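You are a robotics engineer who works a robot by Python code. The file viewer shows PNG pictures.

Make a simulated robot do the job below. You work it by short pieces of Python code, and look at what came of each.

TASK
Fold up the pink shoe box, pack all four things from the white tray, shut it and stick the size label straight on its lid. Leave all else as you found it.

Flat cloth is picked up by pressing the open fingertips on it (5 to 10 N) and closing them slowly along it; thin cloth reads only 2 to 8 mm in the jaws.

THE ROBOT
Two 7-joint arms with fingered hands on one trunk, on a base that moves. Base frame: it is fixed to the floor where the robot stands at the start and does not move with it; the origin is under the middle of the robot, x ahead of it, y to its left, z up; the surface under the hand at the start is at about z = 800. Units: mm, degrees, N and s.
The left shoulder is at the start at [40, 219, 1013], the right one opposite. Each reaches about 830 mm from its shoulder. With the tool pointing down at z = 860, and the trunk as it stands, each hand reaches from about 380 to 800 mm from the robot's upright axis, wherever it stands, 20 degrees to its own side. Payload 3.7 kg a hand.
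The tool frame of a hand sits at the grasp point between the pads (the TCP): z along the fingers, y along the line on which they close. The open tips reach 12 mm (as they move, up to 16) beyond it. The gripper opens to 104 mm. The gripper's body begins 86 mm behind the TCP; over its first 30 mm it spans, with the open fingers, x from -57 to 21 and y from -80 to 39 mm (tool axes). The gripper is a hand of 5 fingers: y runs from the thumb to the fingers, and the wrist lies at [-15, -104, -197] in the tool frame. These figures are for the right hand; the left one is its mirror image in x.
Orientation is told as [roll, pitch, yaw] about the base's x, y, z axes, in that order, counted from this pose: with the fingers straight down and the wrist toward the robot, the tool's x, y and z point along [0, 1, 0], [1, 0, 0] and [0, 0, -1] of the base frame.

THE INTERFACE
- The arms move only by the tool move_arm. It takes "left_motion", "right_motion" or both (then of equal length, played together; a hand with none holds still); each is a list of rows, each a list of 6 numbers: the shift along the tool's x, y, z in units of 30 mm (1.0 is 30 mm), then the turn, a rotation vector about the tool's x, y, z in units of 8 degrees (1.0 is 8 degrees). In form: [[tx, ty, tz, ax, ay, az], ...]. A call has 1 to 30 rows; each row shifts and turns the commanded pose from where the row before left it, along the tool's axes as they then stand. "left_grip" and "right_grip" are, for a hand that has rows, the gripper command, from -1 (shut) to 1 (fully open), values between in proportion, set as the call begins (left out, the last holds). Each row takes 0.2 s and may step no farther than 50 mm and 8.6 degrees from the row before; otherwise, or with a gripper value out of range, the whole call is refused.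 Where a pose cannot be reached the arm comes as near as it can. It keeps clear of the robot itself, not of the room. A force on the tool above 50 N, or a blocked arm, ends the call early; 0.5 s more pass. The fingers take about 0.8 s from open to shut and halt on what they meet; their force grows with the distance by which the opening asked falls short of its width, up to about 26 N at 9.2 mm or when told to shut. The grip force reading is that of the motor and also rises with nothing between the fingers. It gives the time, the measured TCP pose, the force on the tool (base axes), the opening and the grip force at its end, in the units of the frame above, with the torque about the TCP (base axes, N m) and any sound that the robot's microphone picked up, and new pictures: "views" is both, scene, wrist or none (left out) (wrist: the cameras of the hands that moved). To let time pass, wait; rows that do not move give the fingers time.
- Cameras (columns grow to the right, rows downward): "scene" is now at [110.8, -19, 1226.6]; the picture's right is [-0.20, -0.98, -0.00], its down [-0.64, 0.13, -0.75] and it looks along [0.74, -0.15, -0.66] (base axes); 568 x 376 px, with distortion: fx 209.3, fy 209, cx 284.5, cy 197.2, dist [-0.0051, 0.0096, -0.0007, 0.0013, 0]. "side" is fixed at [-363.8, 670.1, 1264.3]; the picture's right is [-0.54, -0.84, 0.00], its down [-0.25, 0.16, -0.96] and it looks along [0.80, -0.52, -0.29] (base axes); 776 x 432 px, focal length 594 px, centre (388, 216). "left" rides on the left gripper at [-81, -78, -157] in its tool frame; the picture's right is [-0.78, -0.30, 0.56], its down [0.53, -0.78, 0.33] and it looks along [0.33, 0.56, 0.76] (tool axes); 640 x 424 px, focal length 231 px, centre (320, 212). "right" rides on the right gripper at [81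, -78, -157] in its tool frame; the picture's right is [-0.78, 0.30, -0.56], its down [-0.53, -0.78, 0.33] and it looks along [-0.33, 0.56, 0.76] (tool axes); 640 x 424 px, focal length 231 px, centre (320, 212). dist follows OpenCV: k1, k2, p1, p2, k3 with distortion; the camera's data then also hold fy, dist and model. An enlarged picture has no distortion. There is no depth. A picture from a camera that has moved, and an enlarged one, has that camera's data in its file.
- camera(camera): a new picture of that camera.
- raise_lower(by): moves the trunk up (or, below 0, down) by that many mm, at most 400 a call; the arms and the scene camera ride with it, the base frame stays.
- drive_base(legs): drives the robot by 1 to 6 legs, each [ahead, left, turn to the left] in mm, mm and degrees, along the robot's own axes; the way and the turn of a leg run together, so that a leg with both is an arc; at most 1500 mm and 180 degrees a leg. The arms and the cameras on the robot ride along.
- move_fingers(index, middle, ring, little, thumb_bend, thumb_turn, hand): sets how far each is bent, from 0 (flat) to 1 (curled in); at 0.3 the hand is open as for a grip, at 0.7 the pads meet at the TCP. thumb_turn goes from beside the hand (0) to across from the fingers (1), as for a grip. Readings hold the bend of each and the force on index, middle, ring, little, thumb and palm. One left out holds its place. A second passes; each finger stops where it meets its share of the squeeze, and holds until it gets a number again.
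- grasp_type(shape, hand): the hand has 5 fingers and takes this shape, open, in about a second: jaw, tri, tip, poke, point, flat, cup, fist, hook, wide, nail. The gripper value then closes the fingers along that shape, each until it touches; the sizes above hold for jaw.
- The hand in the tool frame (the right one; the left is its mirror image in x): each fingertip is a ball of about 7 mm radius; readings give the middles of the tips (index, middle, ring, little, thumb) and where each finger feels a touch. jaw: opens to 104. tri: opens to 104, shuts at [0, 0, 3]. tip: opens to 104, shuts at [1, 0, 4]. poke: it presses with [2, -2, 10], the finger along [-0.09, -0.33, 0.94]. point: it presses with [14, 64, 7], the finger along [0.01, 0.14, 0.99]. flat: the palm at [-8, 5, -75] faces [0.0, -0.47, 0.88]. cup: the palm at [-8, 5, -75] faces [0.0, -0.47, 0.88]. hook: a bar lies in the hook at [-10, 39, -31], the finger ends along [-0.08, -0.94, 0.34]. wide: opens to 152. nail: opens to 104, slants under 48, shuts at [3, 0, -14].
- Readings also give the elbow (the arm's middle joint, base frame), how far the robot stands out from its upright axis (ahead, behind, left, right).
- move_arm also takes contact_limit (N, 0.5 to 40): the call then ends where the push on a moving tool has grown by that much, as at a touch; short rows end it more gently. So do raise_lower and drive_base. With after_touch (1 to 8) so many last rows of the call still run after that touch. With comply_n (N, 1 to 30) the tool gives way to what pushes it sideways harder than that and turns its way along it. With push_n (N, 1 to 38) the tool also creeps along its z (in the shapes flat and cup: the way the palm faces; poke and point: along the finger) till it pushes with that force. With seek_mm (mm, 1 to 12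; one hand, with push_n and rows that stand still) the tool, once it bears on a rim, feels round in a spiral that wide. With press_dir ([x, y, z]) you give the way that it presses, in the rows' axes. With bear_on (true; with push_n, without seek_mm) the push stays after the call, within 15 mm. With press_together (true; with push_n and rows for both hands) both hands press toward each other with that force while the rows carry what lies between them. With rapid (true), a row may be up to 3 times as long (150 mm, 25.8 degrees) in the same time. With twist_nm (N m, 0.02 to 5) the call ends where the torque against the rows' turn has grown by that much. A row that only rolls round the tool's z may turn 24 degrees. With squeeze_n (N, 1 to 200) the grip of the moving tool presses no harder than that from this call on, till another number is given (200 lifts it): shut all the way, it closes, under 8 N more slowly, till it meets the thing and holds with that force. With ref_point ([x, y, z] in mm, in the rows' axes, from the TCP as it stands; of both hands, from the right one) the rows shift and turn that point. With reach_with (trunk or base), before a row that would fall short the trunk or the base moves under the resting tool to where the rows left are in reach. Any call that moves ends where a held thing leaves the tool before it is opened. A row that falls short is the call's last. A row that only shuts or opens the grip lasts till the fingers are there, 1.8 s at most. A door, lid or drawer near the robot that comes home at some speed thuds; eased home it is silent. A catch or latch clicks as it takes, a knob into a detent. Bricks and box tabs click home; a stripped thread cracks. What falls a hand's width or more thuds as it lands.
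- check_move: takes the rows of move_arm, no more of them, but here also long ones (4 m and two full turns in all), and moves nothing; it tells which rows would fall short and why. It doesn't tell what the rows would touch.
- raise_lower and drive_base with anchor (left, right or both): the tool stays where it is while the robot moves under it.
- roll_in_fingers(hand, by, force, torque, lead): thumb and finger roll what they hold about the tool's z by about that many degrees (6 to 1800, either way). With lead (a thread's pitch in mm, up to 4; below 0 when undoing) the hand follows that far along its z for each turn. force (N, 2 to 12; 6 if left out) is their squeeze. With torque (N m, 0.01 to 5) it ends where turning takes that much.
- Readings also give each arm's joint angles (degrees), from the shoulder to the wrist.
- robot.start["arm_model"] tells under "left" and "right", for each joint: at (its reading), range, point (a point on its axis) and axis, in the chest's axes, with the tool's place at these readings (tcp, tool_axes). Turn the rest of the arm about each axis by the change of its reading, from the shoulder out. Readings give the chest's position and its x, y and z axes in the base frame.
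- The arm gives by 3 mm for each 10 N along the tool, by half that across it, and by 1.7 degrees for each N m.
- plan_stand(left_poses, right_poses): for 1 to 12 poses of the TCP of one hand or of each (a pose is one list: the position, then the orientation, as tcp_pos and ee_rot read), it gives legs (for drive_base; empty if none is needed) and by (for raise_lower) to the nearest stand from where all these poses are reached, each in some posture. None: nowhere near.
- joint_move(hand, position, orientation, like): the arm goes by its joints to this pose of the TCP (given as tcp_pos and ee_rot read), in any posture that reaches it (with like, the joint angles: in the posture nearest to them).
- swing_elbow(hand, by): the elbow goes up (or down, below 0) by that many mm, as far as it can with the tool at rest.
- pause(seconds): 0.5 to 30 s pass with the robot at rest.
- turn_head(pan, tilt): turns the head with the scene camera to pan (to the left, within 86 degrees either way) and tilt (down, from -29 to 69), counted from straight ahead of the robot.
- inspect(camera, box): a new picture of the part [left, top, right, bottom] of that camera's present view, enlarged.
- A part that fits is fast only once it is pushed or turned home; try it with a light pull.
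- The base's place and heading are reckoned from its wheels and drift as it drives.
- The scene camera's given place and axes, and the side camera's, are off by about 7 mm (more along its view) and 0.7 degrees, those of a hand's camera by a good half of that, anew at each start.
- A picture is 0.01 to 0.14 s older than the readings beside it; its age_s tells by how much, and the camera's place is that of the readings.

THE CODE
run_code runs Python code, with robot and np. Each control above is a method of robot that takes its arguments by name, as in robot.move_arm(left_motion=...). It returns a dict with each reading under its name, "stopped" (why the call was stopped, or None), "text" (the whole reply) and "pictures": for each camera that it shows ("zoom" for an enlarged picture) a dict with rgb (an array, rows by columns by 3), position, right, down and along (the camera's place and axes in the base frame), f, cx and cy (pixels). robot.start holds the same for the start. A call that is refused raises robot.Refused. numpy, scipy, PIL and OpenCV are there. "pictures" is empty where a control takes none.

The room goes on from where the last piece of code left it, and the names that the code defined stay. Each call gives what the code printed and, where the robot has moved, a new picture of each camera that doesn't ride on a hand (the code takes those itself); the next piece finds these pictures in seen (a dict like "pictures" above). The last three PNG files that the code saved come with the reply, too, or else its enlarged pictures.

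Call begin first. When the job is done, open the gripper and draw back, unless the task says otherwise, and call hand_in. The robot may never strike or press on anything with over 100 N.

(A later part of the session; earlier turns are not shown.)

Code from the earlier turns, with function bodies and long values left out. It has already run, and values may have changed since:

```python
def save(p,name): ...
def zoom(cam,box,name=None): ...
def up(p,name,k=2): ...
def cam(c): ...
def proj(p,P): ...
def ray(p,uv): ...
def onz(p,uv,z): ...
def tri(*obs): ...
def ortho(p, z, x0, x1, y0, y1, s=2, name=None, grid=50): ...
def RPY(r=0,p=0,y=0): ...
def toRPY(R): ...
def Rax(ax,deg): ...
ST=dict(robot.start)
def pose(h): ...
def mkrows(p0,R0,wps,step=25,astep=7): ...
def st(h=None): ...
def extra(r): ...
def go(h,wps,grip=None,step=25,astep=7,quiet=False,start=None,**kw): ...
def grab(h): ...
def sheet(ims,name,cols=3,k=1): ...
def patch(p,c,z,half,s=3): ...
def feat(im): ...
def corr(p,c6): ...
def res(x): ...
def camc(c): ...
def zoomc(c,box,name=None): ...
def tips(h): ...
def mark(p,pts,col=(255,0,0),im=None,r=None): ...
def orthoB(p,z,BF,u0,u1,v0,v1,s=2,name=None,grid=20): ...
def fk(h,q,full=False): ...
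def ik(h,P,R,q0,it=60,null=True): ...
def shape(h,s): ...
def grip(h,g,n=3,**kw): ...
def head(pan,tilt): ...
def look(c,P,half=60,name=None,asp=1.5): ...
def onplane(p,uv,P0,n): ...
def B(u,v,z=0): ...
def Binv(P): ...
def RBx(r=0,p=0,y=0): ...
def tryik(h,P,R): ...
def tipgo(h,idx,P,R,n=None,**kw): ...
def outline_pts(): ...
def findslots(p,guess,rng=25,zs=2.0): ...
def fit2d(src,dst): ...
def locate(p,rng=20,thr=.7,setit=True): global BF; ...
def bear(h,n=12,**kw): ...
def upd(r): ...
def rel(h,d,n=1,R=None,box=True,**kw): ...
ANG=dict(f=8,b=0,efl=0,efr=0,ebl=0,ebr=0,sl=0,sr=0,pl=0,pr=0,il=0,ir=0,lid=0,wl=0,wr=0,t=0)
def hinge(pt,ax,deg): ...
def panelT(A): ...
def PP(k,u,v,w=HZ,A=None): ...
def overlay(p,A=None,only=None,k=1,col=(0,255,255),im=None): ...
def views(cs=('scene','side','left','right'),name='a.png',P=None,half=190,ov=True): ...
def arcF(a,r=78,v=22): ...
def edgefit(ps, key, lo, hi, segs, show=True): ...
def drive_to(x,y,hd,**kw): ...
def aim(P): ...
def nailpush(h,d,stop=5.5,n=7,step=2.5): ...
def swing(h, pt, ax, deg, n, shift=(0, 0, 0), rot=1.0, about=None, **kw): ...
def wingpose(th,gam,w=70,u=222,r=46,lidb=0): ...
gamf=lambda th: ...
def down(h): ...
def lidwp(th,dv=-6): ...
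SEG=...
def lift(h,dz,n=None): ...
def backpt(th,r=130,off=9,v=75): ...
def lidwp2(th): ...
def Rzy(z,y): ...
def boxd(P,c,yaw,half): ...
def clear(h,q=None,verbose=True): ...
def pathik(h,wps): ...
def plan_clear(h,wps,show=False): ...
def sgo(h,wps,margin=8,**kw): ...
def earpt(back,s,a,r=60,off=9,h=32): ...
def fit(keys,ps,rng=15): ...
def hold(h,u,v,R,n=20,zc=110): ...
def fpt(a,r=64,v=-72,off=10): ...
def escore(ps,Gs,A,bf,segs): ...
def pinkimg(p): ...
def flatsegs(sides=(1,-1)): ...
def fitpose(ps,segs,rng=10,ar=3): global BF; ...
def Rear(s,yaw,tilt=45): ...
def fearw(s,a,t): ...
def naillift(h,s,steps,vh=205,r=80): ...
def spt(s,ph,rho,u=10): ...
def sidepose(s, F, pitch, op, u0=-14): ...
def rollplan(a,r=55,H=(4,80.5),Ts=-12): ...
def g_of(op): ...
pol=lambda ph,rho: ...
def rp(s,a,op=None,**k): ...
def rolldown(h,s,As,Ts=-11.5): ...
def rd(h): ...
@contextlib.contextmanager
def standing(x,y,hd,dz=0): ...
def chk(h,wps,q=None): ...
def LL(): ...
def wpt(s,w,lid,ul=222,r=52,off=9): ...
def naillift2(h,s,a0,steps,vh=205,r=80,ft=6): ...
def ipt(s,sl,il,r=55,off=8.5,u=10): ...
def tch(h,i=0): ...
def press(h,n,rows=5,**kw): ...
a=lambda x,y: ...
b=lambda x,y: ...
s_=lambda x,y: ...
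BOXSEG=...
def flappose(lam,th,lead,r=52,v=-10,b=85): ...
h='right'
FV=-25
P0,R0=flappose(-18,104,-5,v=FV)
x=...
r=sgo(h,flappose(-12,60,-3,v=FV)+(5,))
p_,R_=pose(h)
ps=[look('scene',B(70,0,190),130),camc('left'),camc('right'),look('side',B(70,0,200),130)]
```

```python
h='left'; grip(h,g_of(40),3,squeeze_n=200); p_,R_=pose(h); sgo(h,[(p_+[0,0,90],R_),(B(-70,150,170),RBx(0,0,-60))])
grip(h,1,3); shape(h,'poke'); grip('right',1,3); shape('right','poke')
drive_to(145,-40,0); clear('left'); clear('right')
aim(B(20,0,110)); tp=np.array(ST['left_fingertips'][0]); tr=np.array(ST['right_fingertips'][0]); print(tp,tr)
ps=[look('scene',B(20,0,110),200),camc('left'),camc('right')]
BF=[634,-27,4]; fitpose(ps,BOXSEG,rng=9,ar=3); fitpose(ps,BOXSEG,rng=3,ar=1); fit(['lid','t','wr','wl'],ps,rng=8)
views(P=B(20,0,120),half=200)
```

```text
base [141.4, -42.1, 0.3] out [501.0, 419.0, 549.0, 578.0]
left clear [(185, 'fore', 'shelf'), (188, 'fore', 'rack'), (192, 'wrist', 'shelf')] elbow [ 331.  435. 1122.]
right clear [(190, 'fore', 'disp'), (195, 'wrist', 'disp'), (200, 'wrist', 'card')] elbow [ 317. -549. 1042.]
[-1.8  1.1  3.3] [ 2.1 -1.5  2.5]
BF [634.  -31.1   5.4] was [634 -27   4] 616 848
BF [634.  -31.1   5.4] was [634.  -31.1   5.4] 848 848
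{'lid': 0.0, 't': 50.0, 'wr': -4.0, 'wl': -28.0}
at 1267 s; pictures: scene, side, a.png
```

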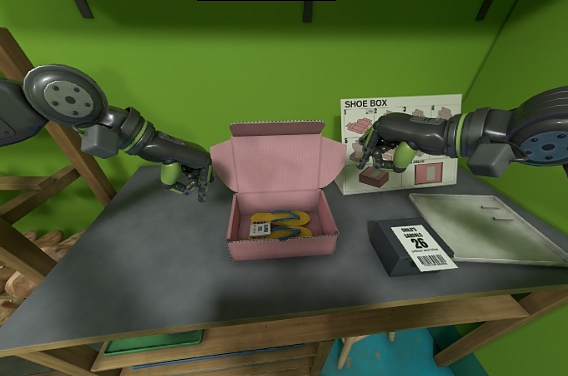

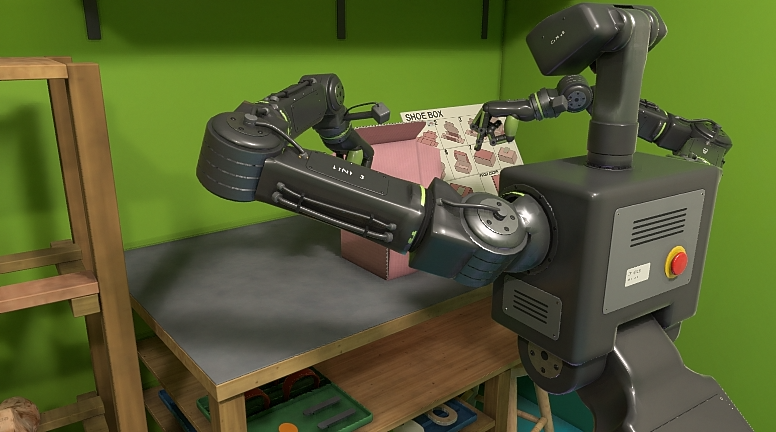

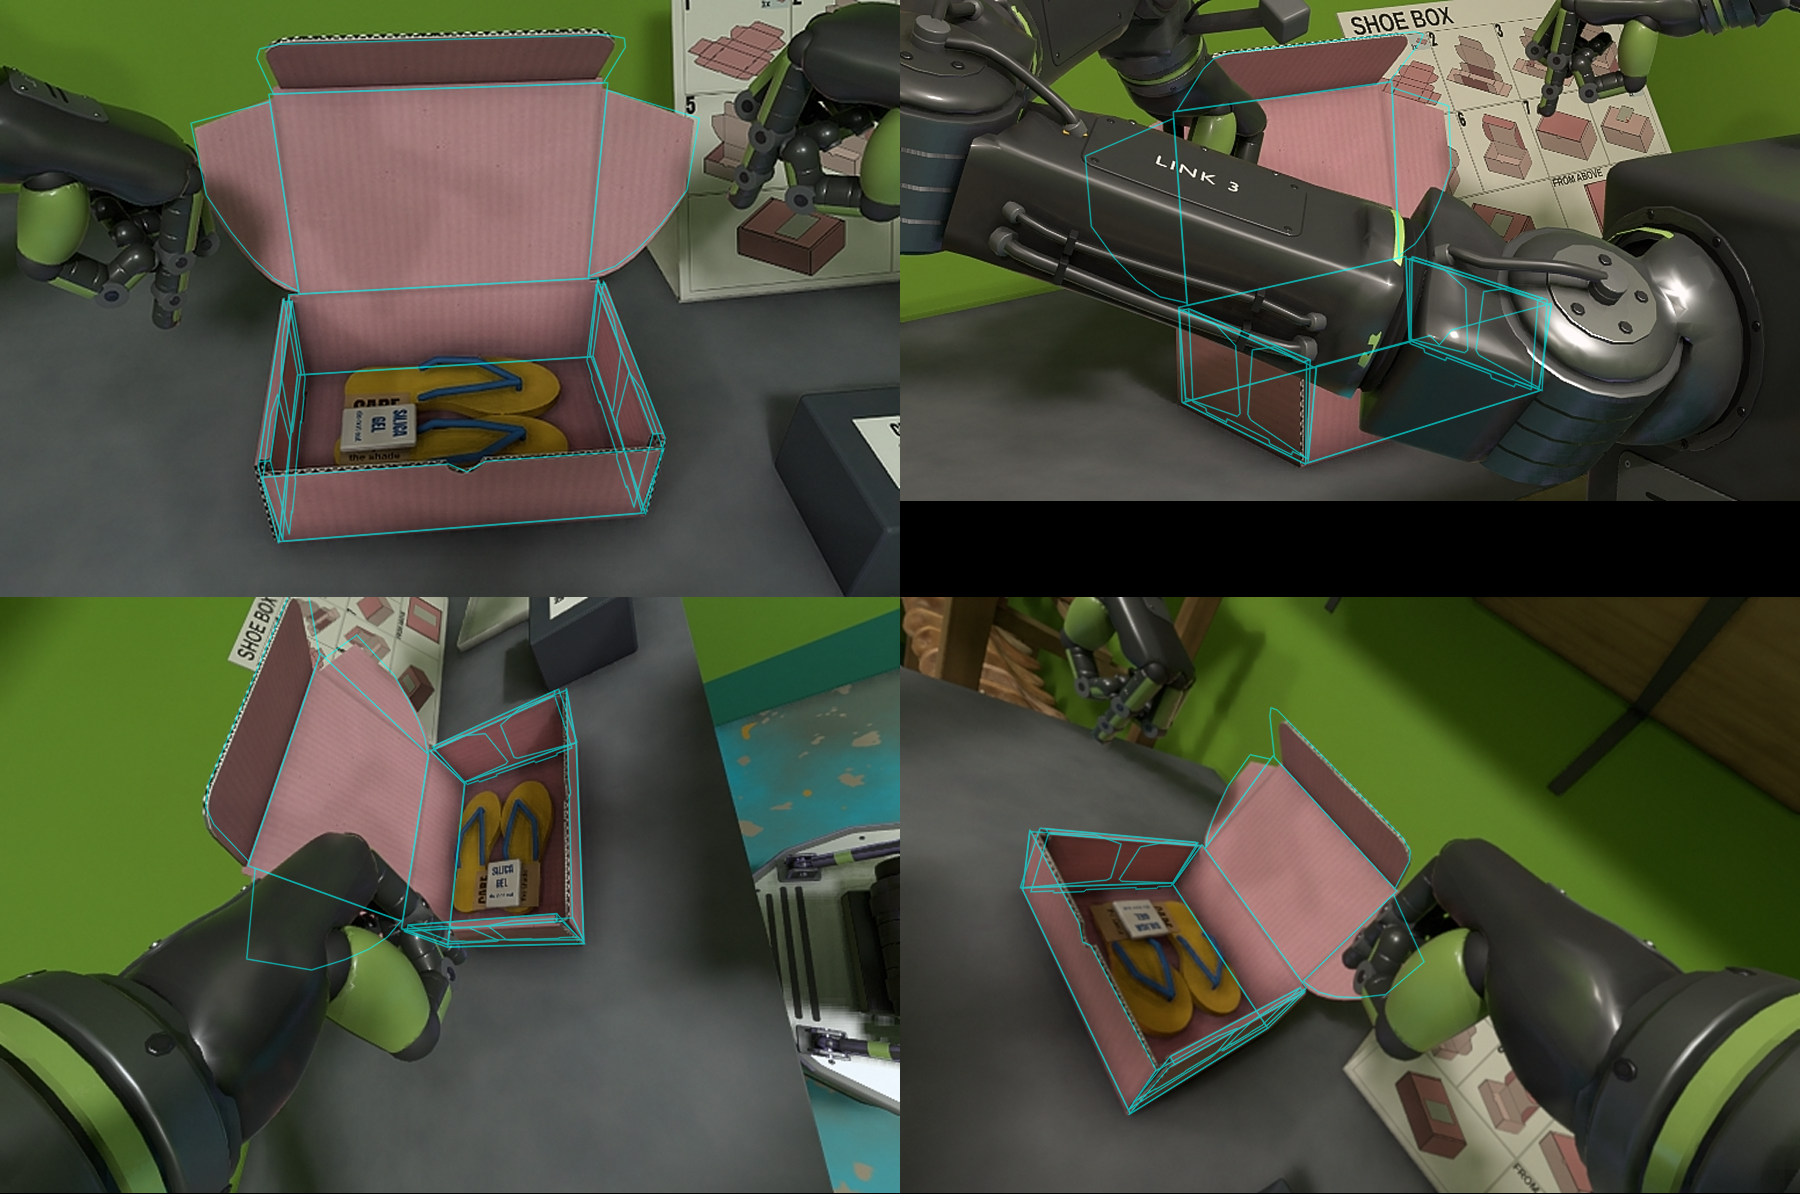

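```python
ANG.update(lid=-6,t=58,wl=-20,wr=0)
def wingw(s,w,lid,t,r=52,ul=232):
    R=Rear(s,float(np.interp(w,[-30,20,110],[-25,-20,15])),40)
    return (wpt(s,w,lid,ul=ul,r=r,off=-9)-R@t,R)
WP=[(-18,-6),(0,-4),(20,3),(45,3),(70,0),(90,-4),(112,-8)]
chk('right',[(str(w),wingw(-1,w,l,tr)) for w,l in WP])
chk('left',[(str(w),wingw(1,w,l,tp)) for w,l in [(-40,-6)]+WP])
chk('left',[('stop',(B(97,10,55),RBx(-10,0,-90))),('stop',(B(97,10,55),RBx(0,0,-70))),('hold',(B(-38,-25,20),RBx(0,-3,-50)))])
```

```text
-18 [ 82  23 -42  36 103 -84  -2] 0.0 0.0 sh-wr 592 (-42, 'wrist', 'card')
  0 [ 76  27 -35  50  97 -85   6] 0.0 0.0 sh-wr 571 (-21, 'wrist', 'card')
  20 [ 71  33 -34  64  98 -82  15] 0.0 0.0 sh-wr 538 (9, 'wrist', 'card')
  45 [ 65  40 -35  83  94 -72  32] 0.0 0.0 sh-wr 483 (36, 'fore', 'disp')
  70 [ 63  45 -38  97  85 -65  51] 0.0 0.0 sh-wr 436 (48, 'fore', 'disp')
  90 [ 64  46 -41 104  74 -63  67] 0.0 0.0 sh-wr 408 (53, 'fore', 'disp')
  112 [ 66  43 -45 108  62 -65  82] 0.0 0.0 sh-wr 389 (48, 'fore', 'disp')
  -40 [ 77  37 -49  58 108 -73  12] 0.0 0.0 sh-wr 553 (102, 'upper', 'table')
  -18 [ 70  37 -36  65  99 -77  17] 0.0 0.0 sh-wr 537 (77, 'upper', 'table')
  0 [ 67  40 -33  73  98 -77  22] 0.0 0.0 sh-wr 515 (65, 'upper', 'table')
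  20 [ 63  45 -32  84  97 -74  29] 0.0 0.0 sh-wr 482 (58, 'upper', 'table')
  45 [ 59  52 -33  99  90 -66  47] 0.0 0.0 sh-wr 427 (57, 'upper', 'table')
  70 [ 59  55 -37 110  78 -62  67] 0.0 0.0 sh-wr 382 (66, 'upper', 'table')
  90 [ 62  53 -40 116  65 -65  83] 0.0 0.0 sh-wr 358 (68, 'upper', 'table')
  112 [ 64  48 -43 119  54 -72  96] 0.0 0.0 sh-wr 346 (66, 'upper', 'table')
  stop [ 85   7 -61  36 100 -89 -53] 0.0 0.0 sh-wr 593 (115, 'wrist', 'table')
  stop [ 79  19 -61  69  83 -74 -21] 0.0 0.0 sh-wr 525 (100, 'upper', 'table')
  hold [ 74  27 -71 112  57 -73  36] 0.0 0.0 sh-wr 375 (73, 'upper', 'table')
at 1267 s; pictures: none, as the robot has not moved
```

```python
h='left'; shape(h,'tri'); grip(h,g_of(30),3)
R=RBx(0,0,0)
sgo(h,[(B(-82,5,140),R),(B(-82,5,42),R)],contact_limit=3); st(h)
grip(h,-1,4,squeeze_n=14); rd(h)
BF=[580,18,1.5]; R=RBx(0,0,0)
sgo(h,(B(-82,5,42),R,14),contact_limit=6); rd(h)
grip(h,g_of(30),3,squeeze_n=200); sgo(h,[(B(-82,5,130),R),(B(-70,130,160),RBx(0,0,-55))])
grip(h,1,3); shape(h,'poke')
aim(B(20,0,110))
ps=[look('scene',B(20,0,110),200),camc('left'),camc('right')]
fitpose(ps,BOXSEG,rng=9,ar=4); fitpose(ps,BOXSEG,rng=3,ar=1); fit(['lid','t'],ps,rng=8)
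views(P=B(20,0,120),half=200)
```

```text
>> stopped in row 13 (left hand): the force on the tool changed by as much as was asked; the commanded pose now lies on the row's line, as far along as the tool got
L [553.3 -33.  848.4] [ 0.1 -0.1  5.3] F [ 1.3 -0.3  2.3] op 29.3 ff [0.  0.  2.3 0.  0.  0. ] J [ 127   12 -118  121   76  -70  116]
   err [-1.4 -0.8 -5.4] 0.2
L [553.3 -33.  848.4] [ 0.1 -0.1  5.3] F [ 1.3 -0.3  2.3] op 29.3 ff [0.  0.  2.3 0.  0.  0. ] J [ 127   12 -118  121   76  -70  116]
0.0 [-75.1  14.7  44.8] [-89.8   6.2  44.2] [0.4, 0.4, 0.3] [9.6, 4.5, 0.0, 0.0, 13.7, 0.0]
  >> stopped in row 12 (left hand): the force on the tool changed by as much as was asked; the commanded pose now lies on the row's line, as far along as the tool got
L [512.9   6.3 847.1] [ 0.  -0.3  2.7] F [-0.7  1.1  2.4] op 0.0 ff [ 6.9  6.3  0.   0.1 13.9  0. ] J [ 130   19 -119  134   72  -70  119]
   err [-15.   14.6  -4.1] 1.2
0.0 [-61.   -0.4  43.3] [-75.2  -9.7  42.9] [-0.7, 1.1, 2.4] [6.9, 6.3, 0.0, 0.1, 13.9, 0.0]
L [506.7 148.3 956.7] [ -0.3  -0.7 -53.2] F [ 0.6 -0.1 -0.4] op 30.2 ff [0.1 0.1 0.  0.  0.1 0.1] J [ 135   70 -110  126  114  -62    2]
   err [-0.1 -2.2  4.3] 0.8
BF [592.   30.1  -3.9] was [580.   18.    1.5] 77 215
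BF [595.2  31.4  -5.4] was [592.   30.1  -3.9] 215 300
{'lid': -1.0, 't': 51.0}
at 1300 s; pictures: scene, side, a.png
```

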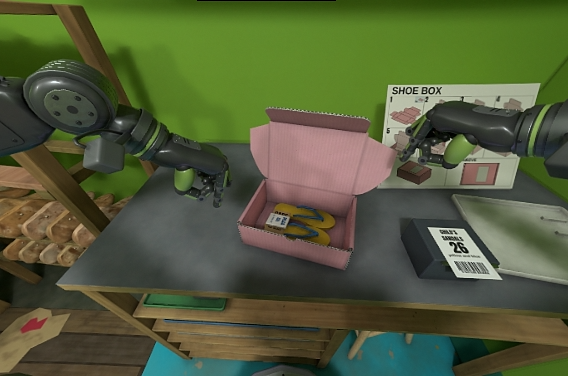

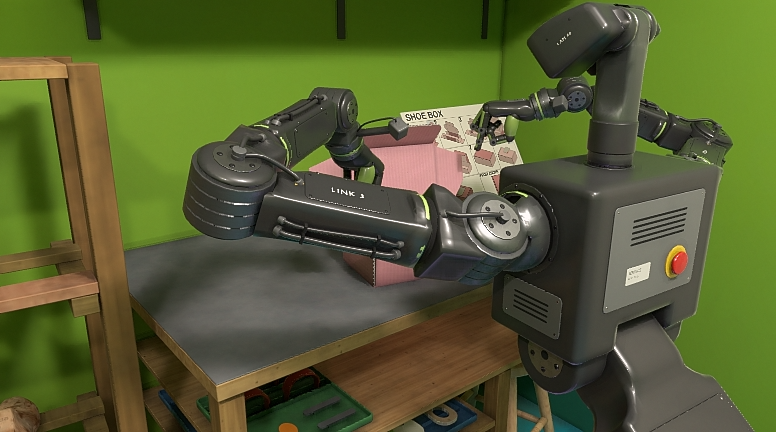

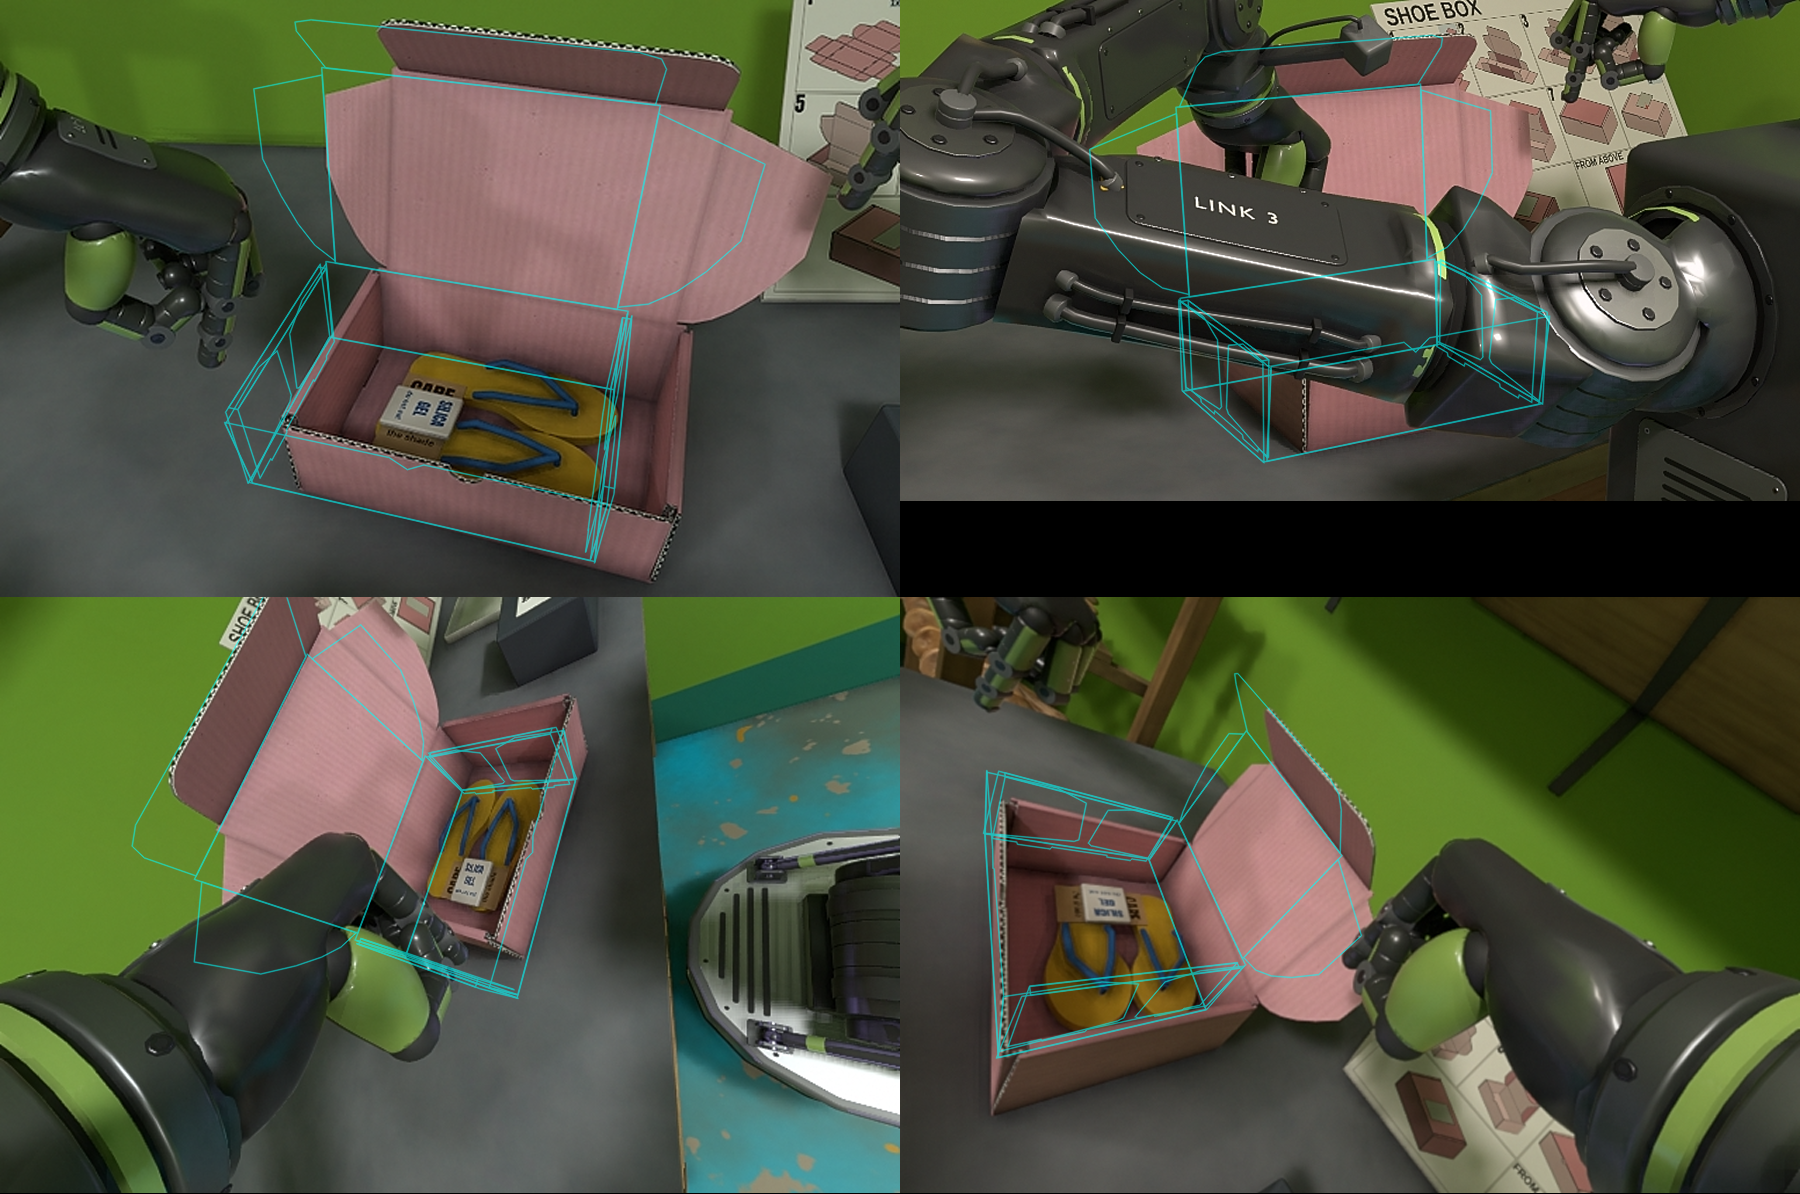

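```python
BF=[591,-4,-6]; fitpose(ps,BOXSEG,rng=9,ar=3); fitpose(ps,BOXSEG,rng=3,ar=1); ANG.update(lid=-6,t=58); fit(['f','lid','t'],ps,rng=8)
views(P=B(20,0,120),half=200)
chk('right',[(str(w),wingw(-1,w,l,tr)) for w,l in WP])
```

```text
BF [591.   -8.9  -8. ] was [591  -4  -6] 506 777
BF [591.   -8.9  -8. ] was [591.   -8.9  -8. ] 777 777
{'f': 87.0, 'lid': -1.0, 't': 50.0}
  -18 [ 70  49 -49  87 104 -62  31] 0.0 0.0 sh-wr 470 (60, 'wrist', 'card')
  0 [ 63  49 -39  93  98 -66  37] 0.0 0.0 sh-wr 448 (64, 'fore', 'disp')
  20 [ 59  52 -36 102  94 -65  45] 0.0 0.0 sh-wr 414 (70, 'fore', 'disp')
  45 [ 58  57 -37 115  83 -60  65] 0.0 0.0 sh-wr 361 (85, 'fore', 'disp')
  70 [ 60  56 -40 124  67 -64  86] 0.0 0.0 sh-wr 321 (90, 'fore', 'disp')
  90 [ 63  51 -43 128  56 -72 100] 0.0 0.0 sh-wr 302 (82, 'fore', 'disp')
  112 [ 67  44 -48 129  46 -82 111] 0.0 0.0 sh-wr 297 (62, 'fore', 'disp')
at 1300 s; pictures: a.png
```

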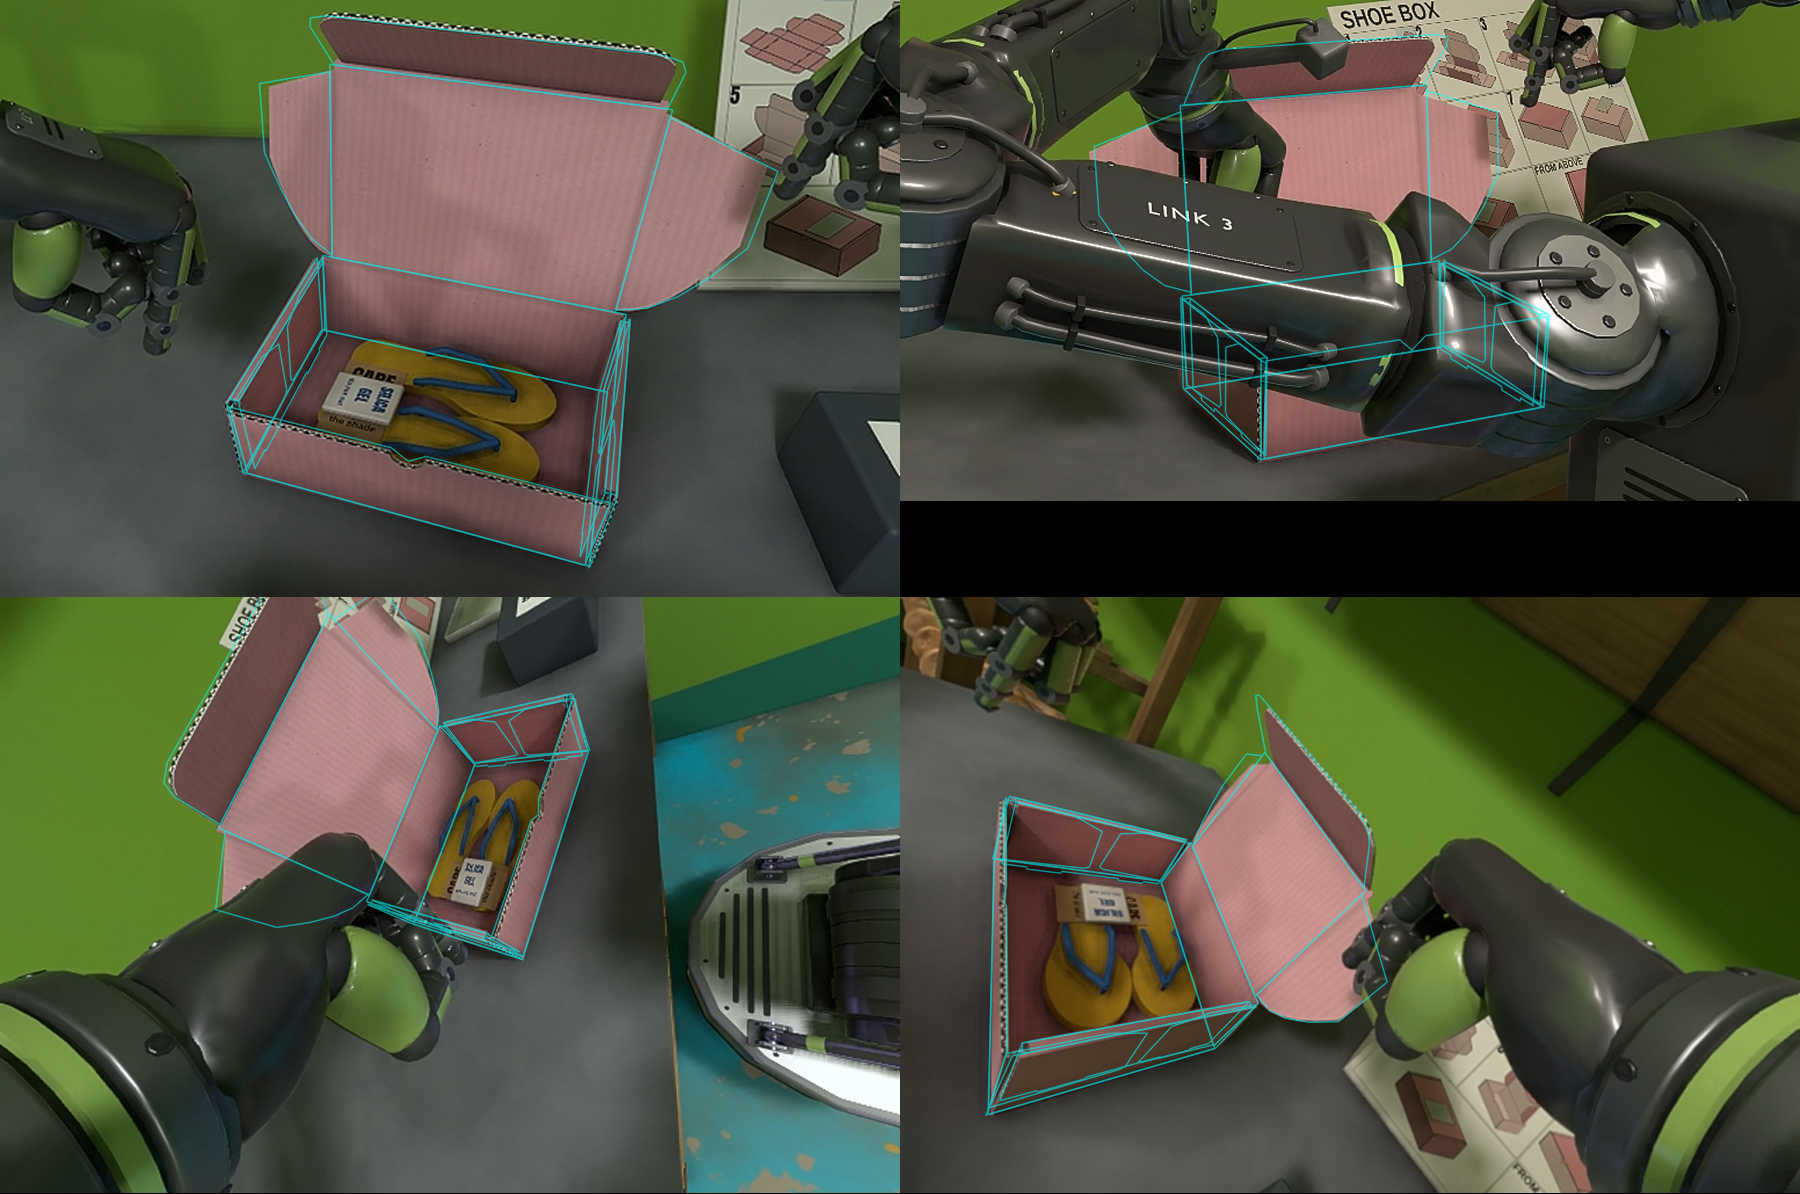

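```python
ANG.update(lid=-8,t=60,f=86)
sgo('right',(np.array([560,-330,1030.]),RPY(0,-20,50)))
drive_to(110,-5,-4); tp=np.array(ST['left_fingertips'][0]); print(tp)
aim(B(20,0,110)); ps=[look('scene',B(20,0,110),200),camc('left'),camc('right')]; fitpose(ps,BOXSEG,rng=5,ar=1.5)
h='left'; R=RBx(0,-3,-50)
sgo(h,[(B(-36,-28,130)-R@tp,R),(B(-36,-28,36)-R@tp,R)],contact_limit=3)
go(h,(B(-36,-28,16)-R@tp,R,8),contact_limit=3,quiet=True); bear(h,16,press_dir=down(h)); print(Binv(tips(h))[0])
h='right'; P,R=wingw(-1,-25,-8,tr); P2=P+Rax('z',BF[2])@np.array([0,-60,30])
sgo(h,[(P2+Rax('z',BF[2])@np.array([-30,-10,10]),R),(P2,R)]); sgo(h,(P,R),contact_limit=2.5); clear(h); st(h)
views(P=B(60,-100,120),half=150)
```

```text
base [116.1, -6.5, -4.1] out [462.0, 419.0, 580.0, 598.0]
[-2.7  1.   3.6]
BF [591.4  -9.3  -6.9] was [591.   -8.9  -8. ] 693 722
  >> stopped in row 8 (left hand): the force on the tool changed by as much as was asked; the commanded pose now lies on the row's line, as far along as the tool got
L [555.2 -30.7 823.3] [  0.   -4.2 -57.1] F [ 0.1  1.2 14. ] op 0.2 ff [14.4  0.   0.   0.1  0.1  0. ] J [ 115   32 -120  115   74  -32   43]
[-37.7 -26.4  20.4]
right clear [(45, 'wrist', 'card'), (100, 'fore', 'disp'), (101, 'fore', 'card')] elbow [ 375. -436. 1008.]
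R [ 709.3 -183.5  945.5] [49.9  0.  17.3] F [-0.2 -0.4  0.2] op 0.0 ff [0.1 0.  0.1 0.  0.  0. ] J [ 87  40 -75  64 126 -60  10]
at 1326 s; pictures: scene, side, a.png
```

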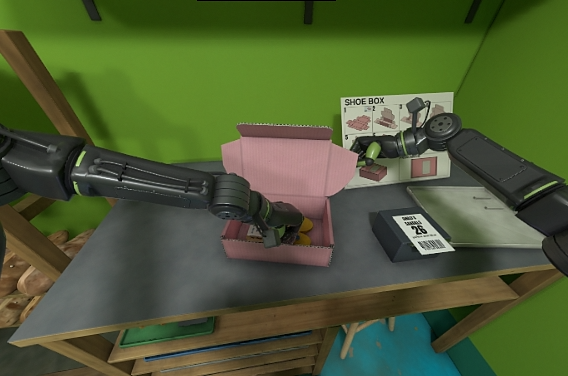

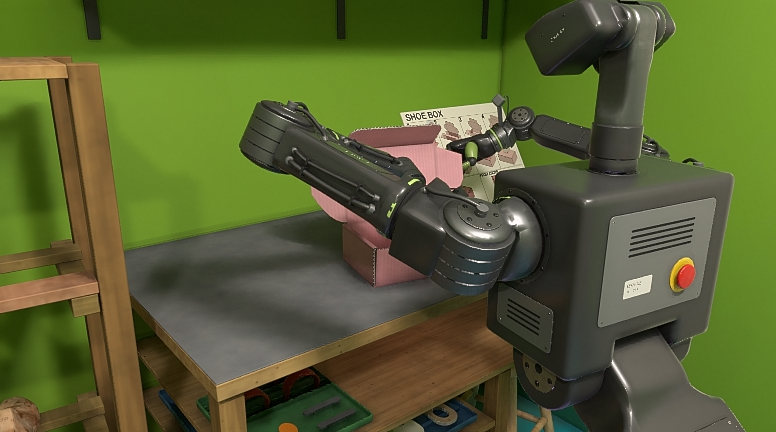

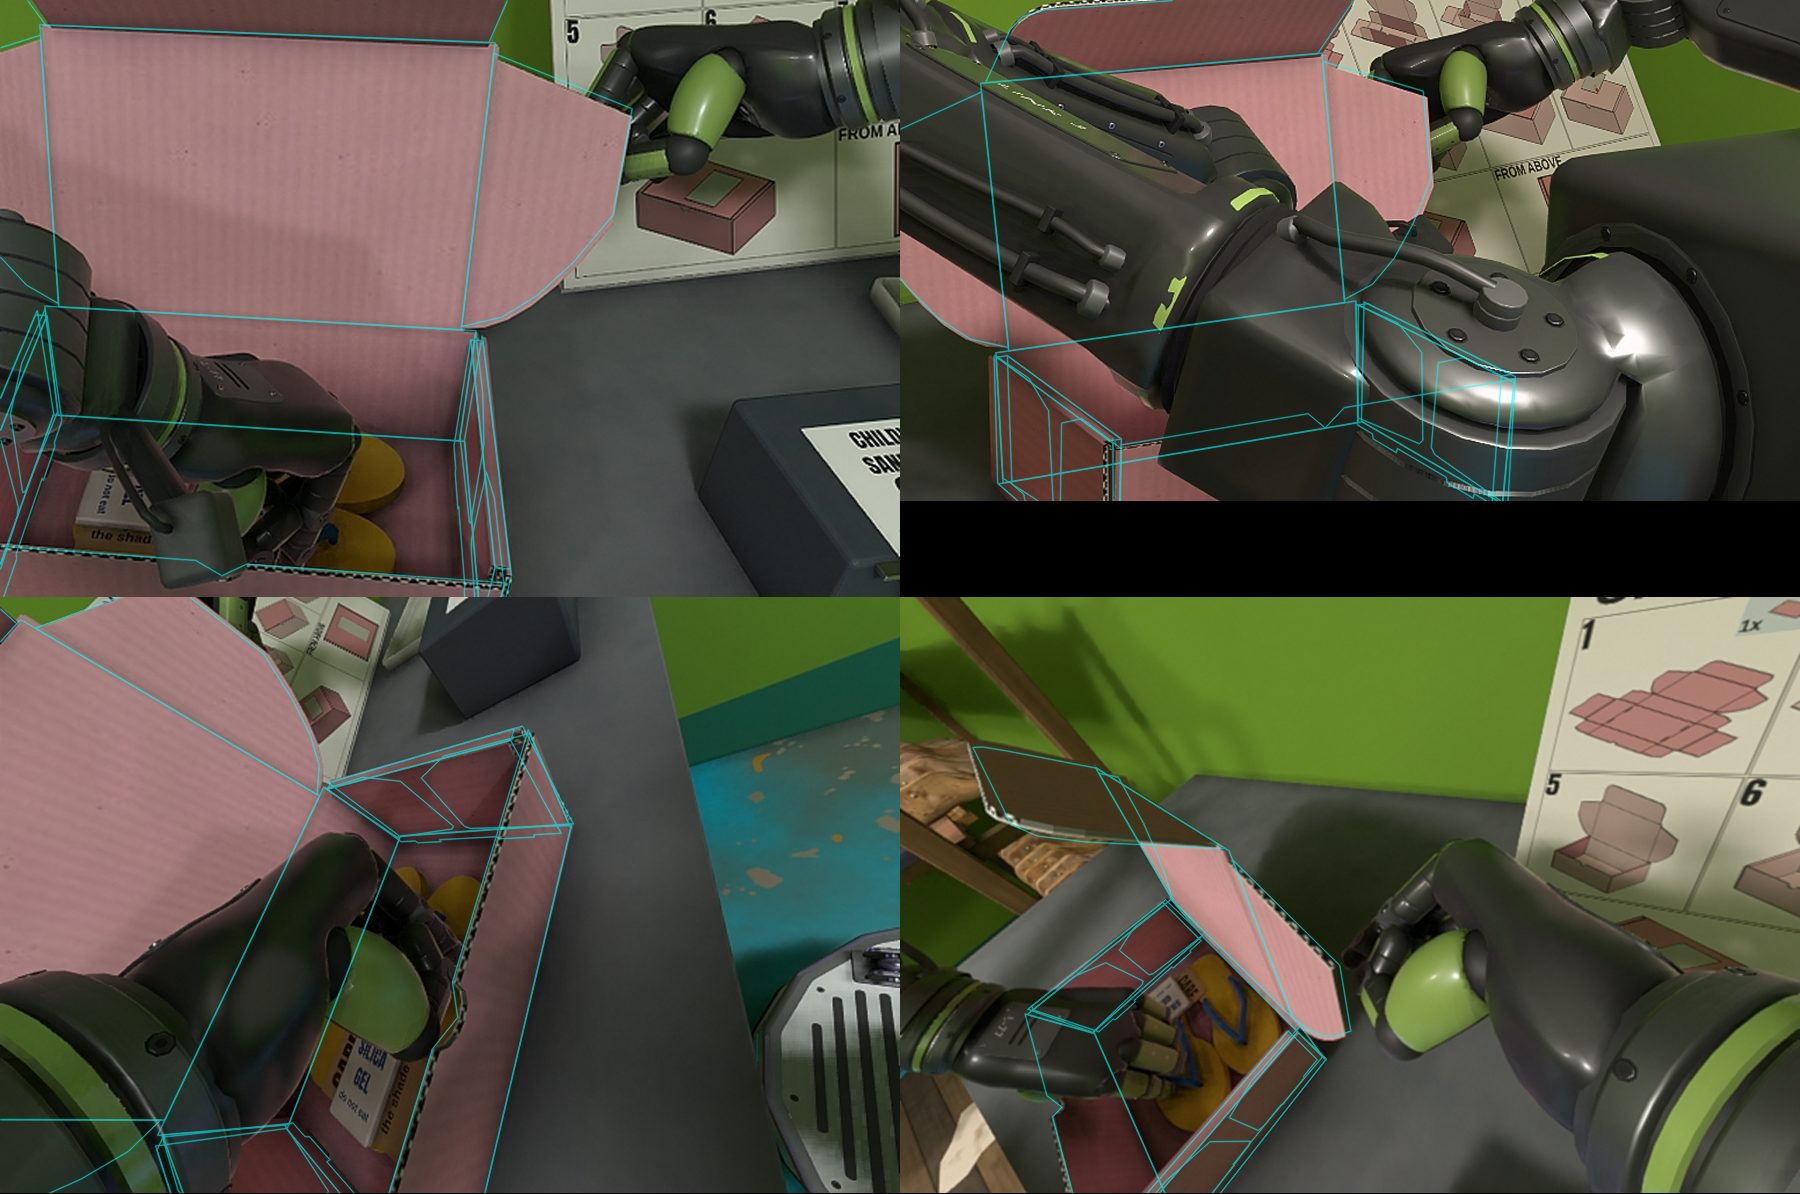

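```python
tr=np.array(ST[h+'_fingertips'][0]); print(tr)
for w,l in [(-8,-7),(8,-3),(22,1),(36,2),(50,1),(64,-1),(78,-4),(90,-7),(102,-9),(113,-11)]:
    r=sgo(h,wingw(-1,w,l,tr)+(2,),contact_limit=5); print(w,Binv(tips(h))[0],ST[h+'_force'],ST[h+'_finger forces'])
    if r['stopped']: break
ANG.update(wr=w,lid=l)
views(P=B(60,-100,120),half=150)
```

```text
[ 2.1 -1.5  2.5]
-8 [ 115.1 -162.1  149.8] [0.0, -0.3, 0.3] [0.0, 0.1, 0.1, 0.0, 0.3, 0.0]
8 [  98.1 -163.3  153.1] [1.2, 0.5, -0.8] [1.0, 0.0, 0.1, 0.0, 0.0, 0.1]
22 [  81.9 -163.8  154.7] [1.4, 0.8, -0.5] [1.2, 0.0, 0.0, 0.0, 0.0, 0.0]
36 [  69.4 -159.   155.2] [1.5, -2.1, -2.0] [3.3, 0.0, 0.0, 0.0, 0.9, 0.1]
50 [  58.3 -154.1  156.8] [0.8, -4.3, -1.6] [2.9, 0.0, 0.0, 0.0, 0.7, 0.0]
64 [  50.5 -142.4  160.2] [0.3, -3.3, -0.8] [2.9, 0.0, 0.0, 0.0, 0.0, 0.0]
78 [  49.  -129.6  159. ] [-1.1, -3.2, 0.8] [3.4, 0.0, 0.0, 0.0, 0.0, 0.0]
90 [  55.9 -119.8  160.9] [-1.2, -3.2, -0.9] [3.1, 0.0, 0.0, 0.0, 0.0, 0.1]
102 [  53.4 -108.9  164.8] [-1.0, -2.8, 0.4] [2.8, 0.0, 0.0, 0.0, 0.0, 0.0]
113 [  58.8 -100.3  165.6] [-0.4, -2.7, 1.9] [2.9, 0.0, 0.0, 0.0, 0.1, 0.1]
at 1337 s; pictures: scene, side, a.png
```

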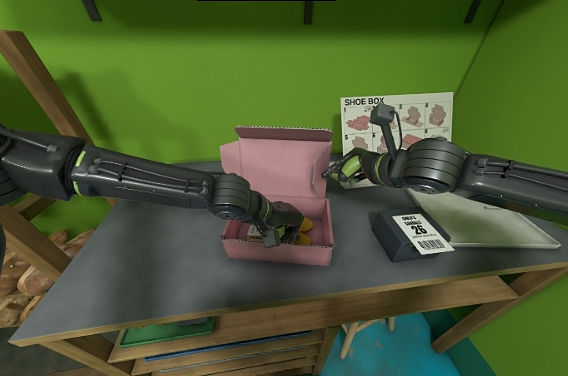

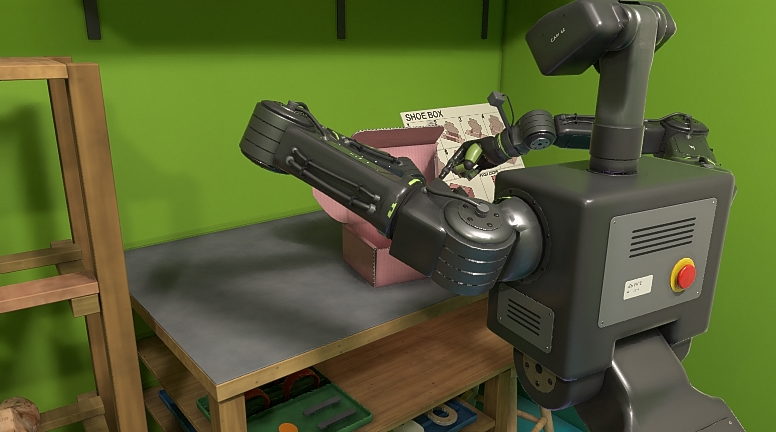

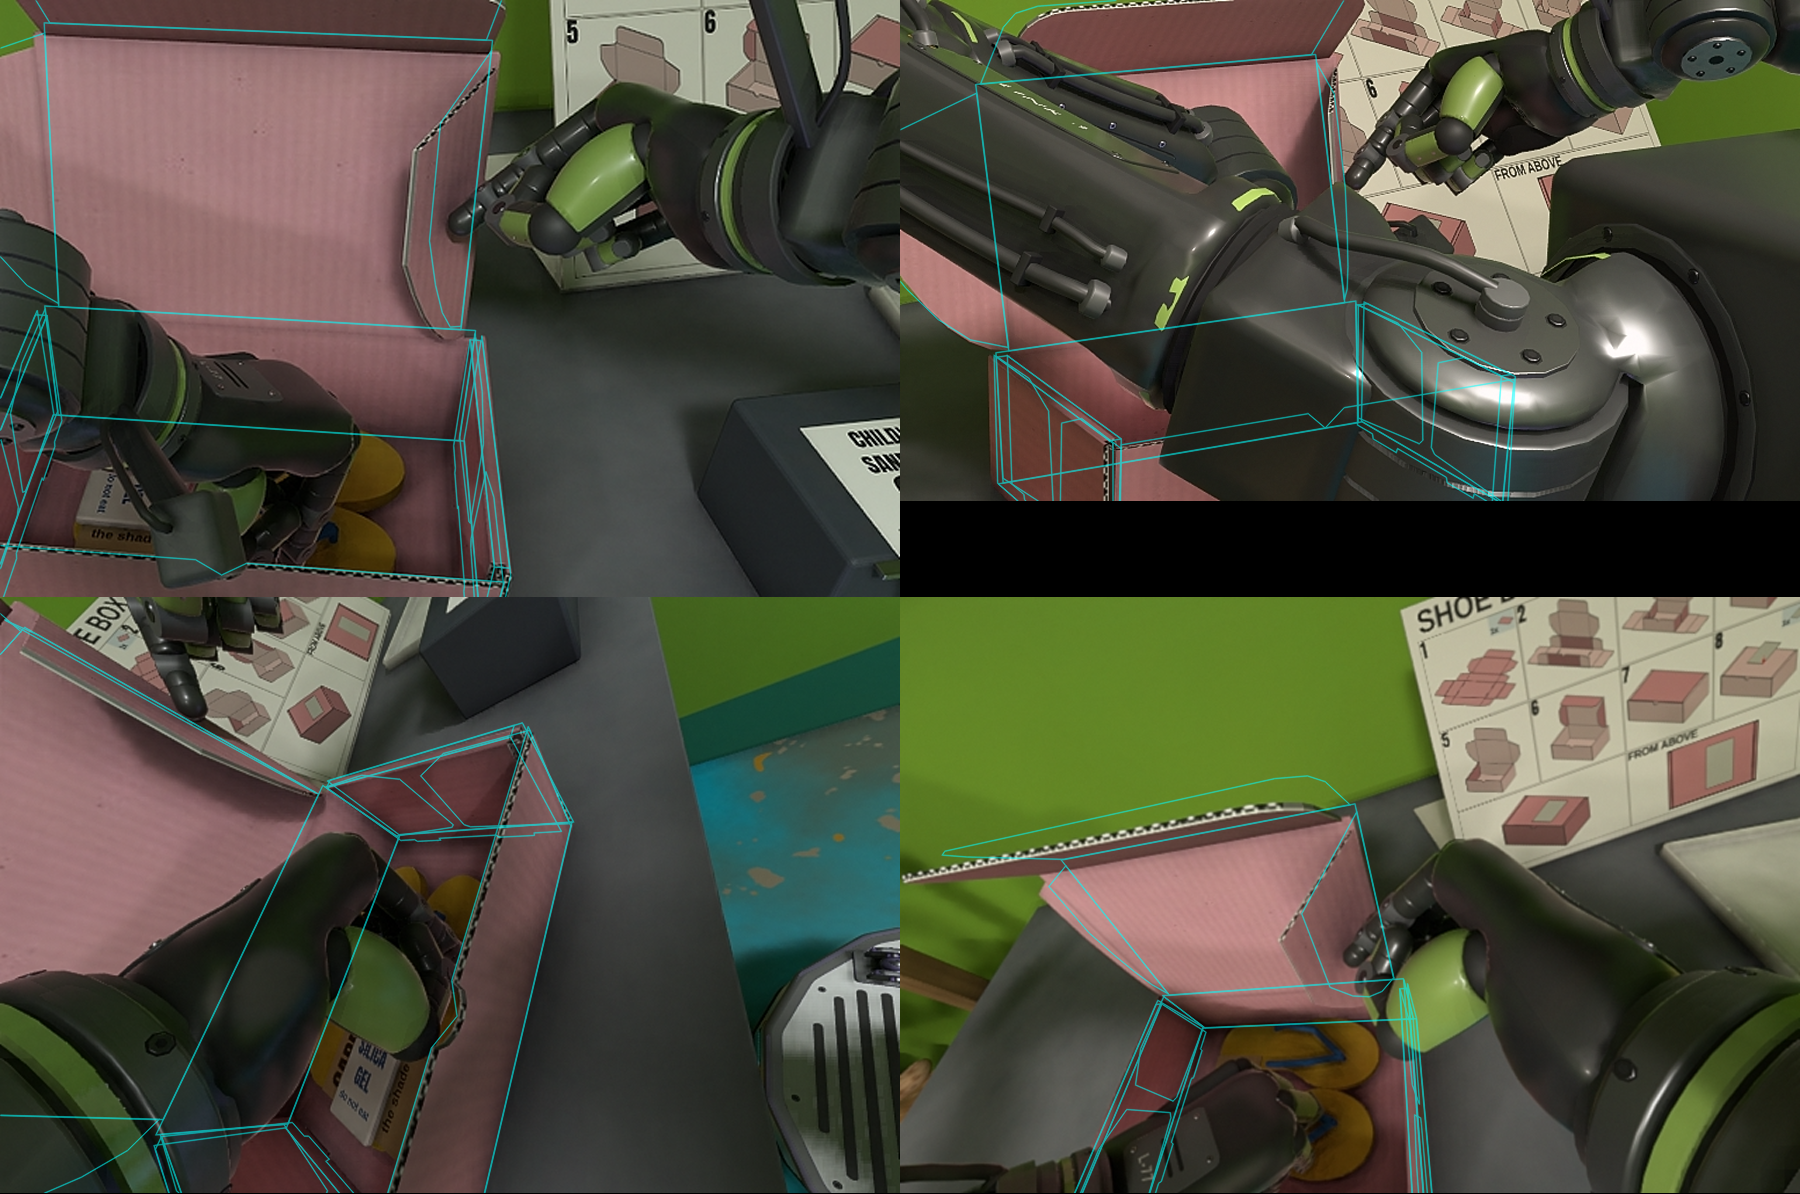

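```python
sgo(h,[wingw(-1,w,l,tr)+(2,) for w,l in ((100,-7),(85,-4),(70,-2))])
p_,R_=pose(h); sgo(h,(p_+Rax('z',BF[2])@np.array([-50,-40,30]),R_))
ANG.update(lid=-3,wr=90)
ps=[look('scene',B(60,-100,150),120),camc('left'),camc('right')]
views(P=B(60,-100,120),half=150)
```

```text
at 1341 s; pictures: scene, side, a.png
```

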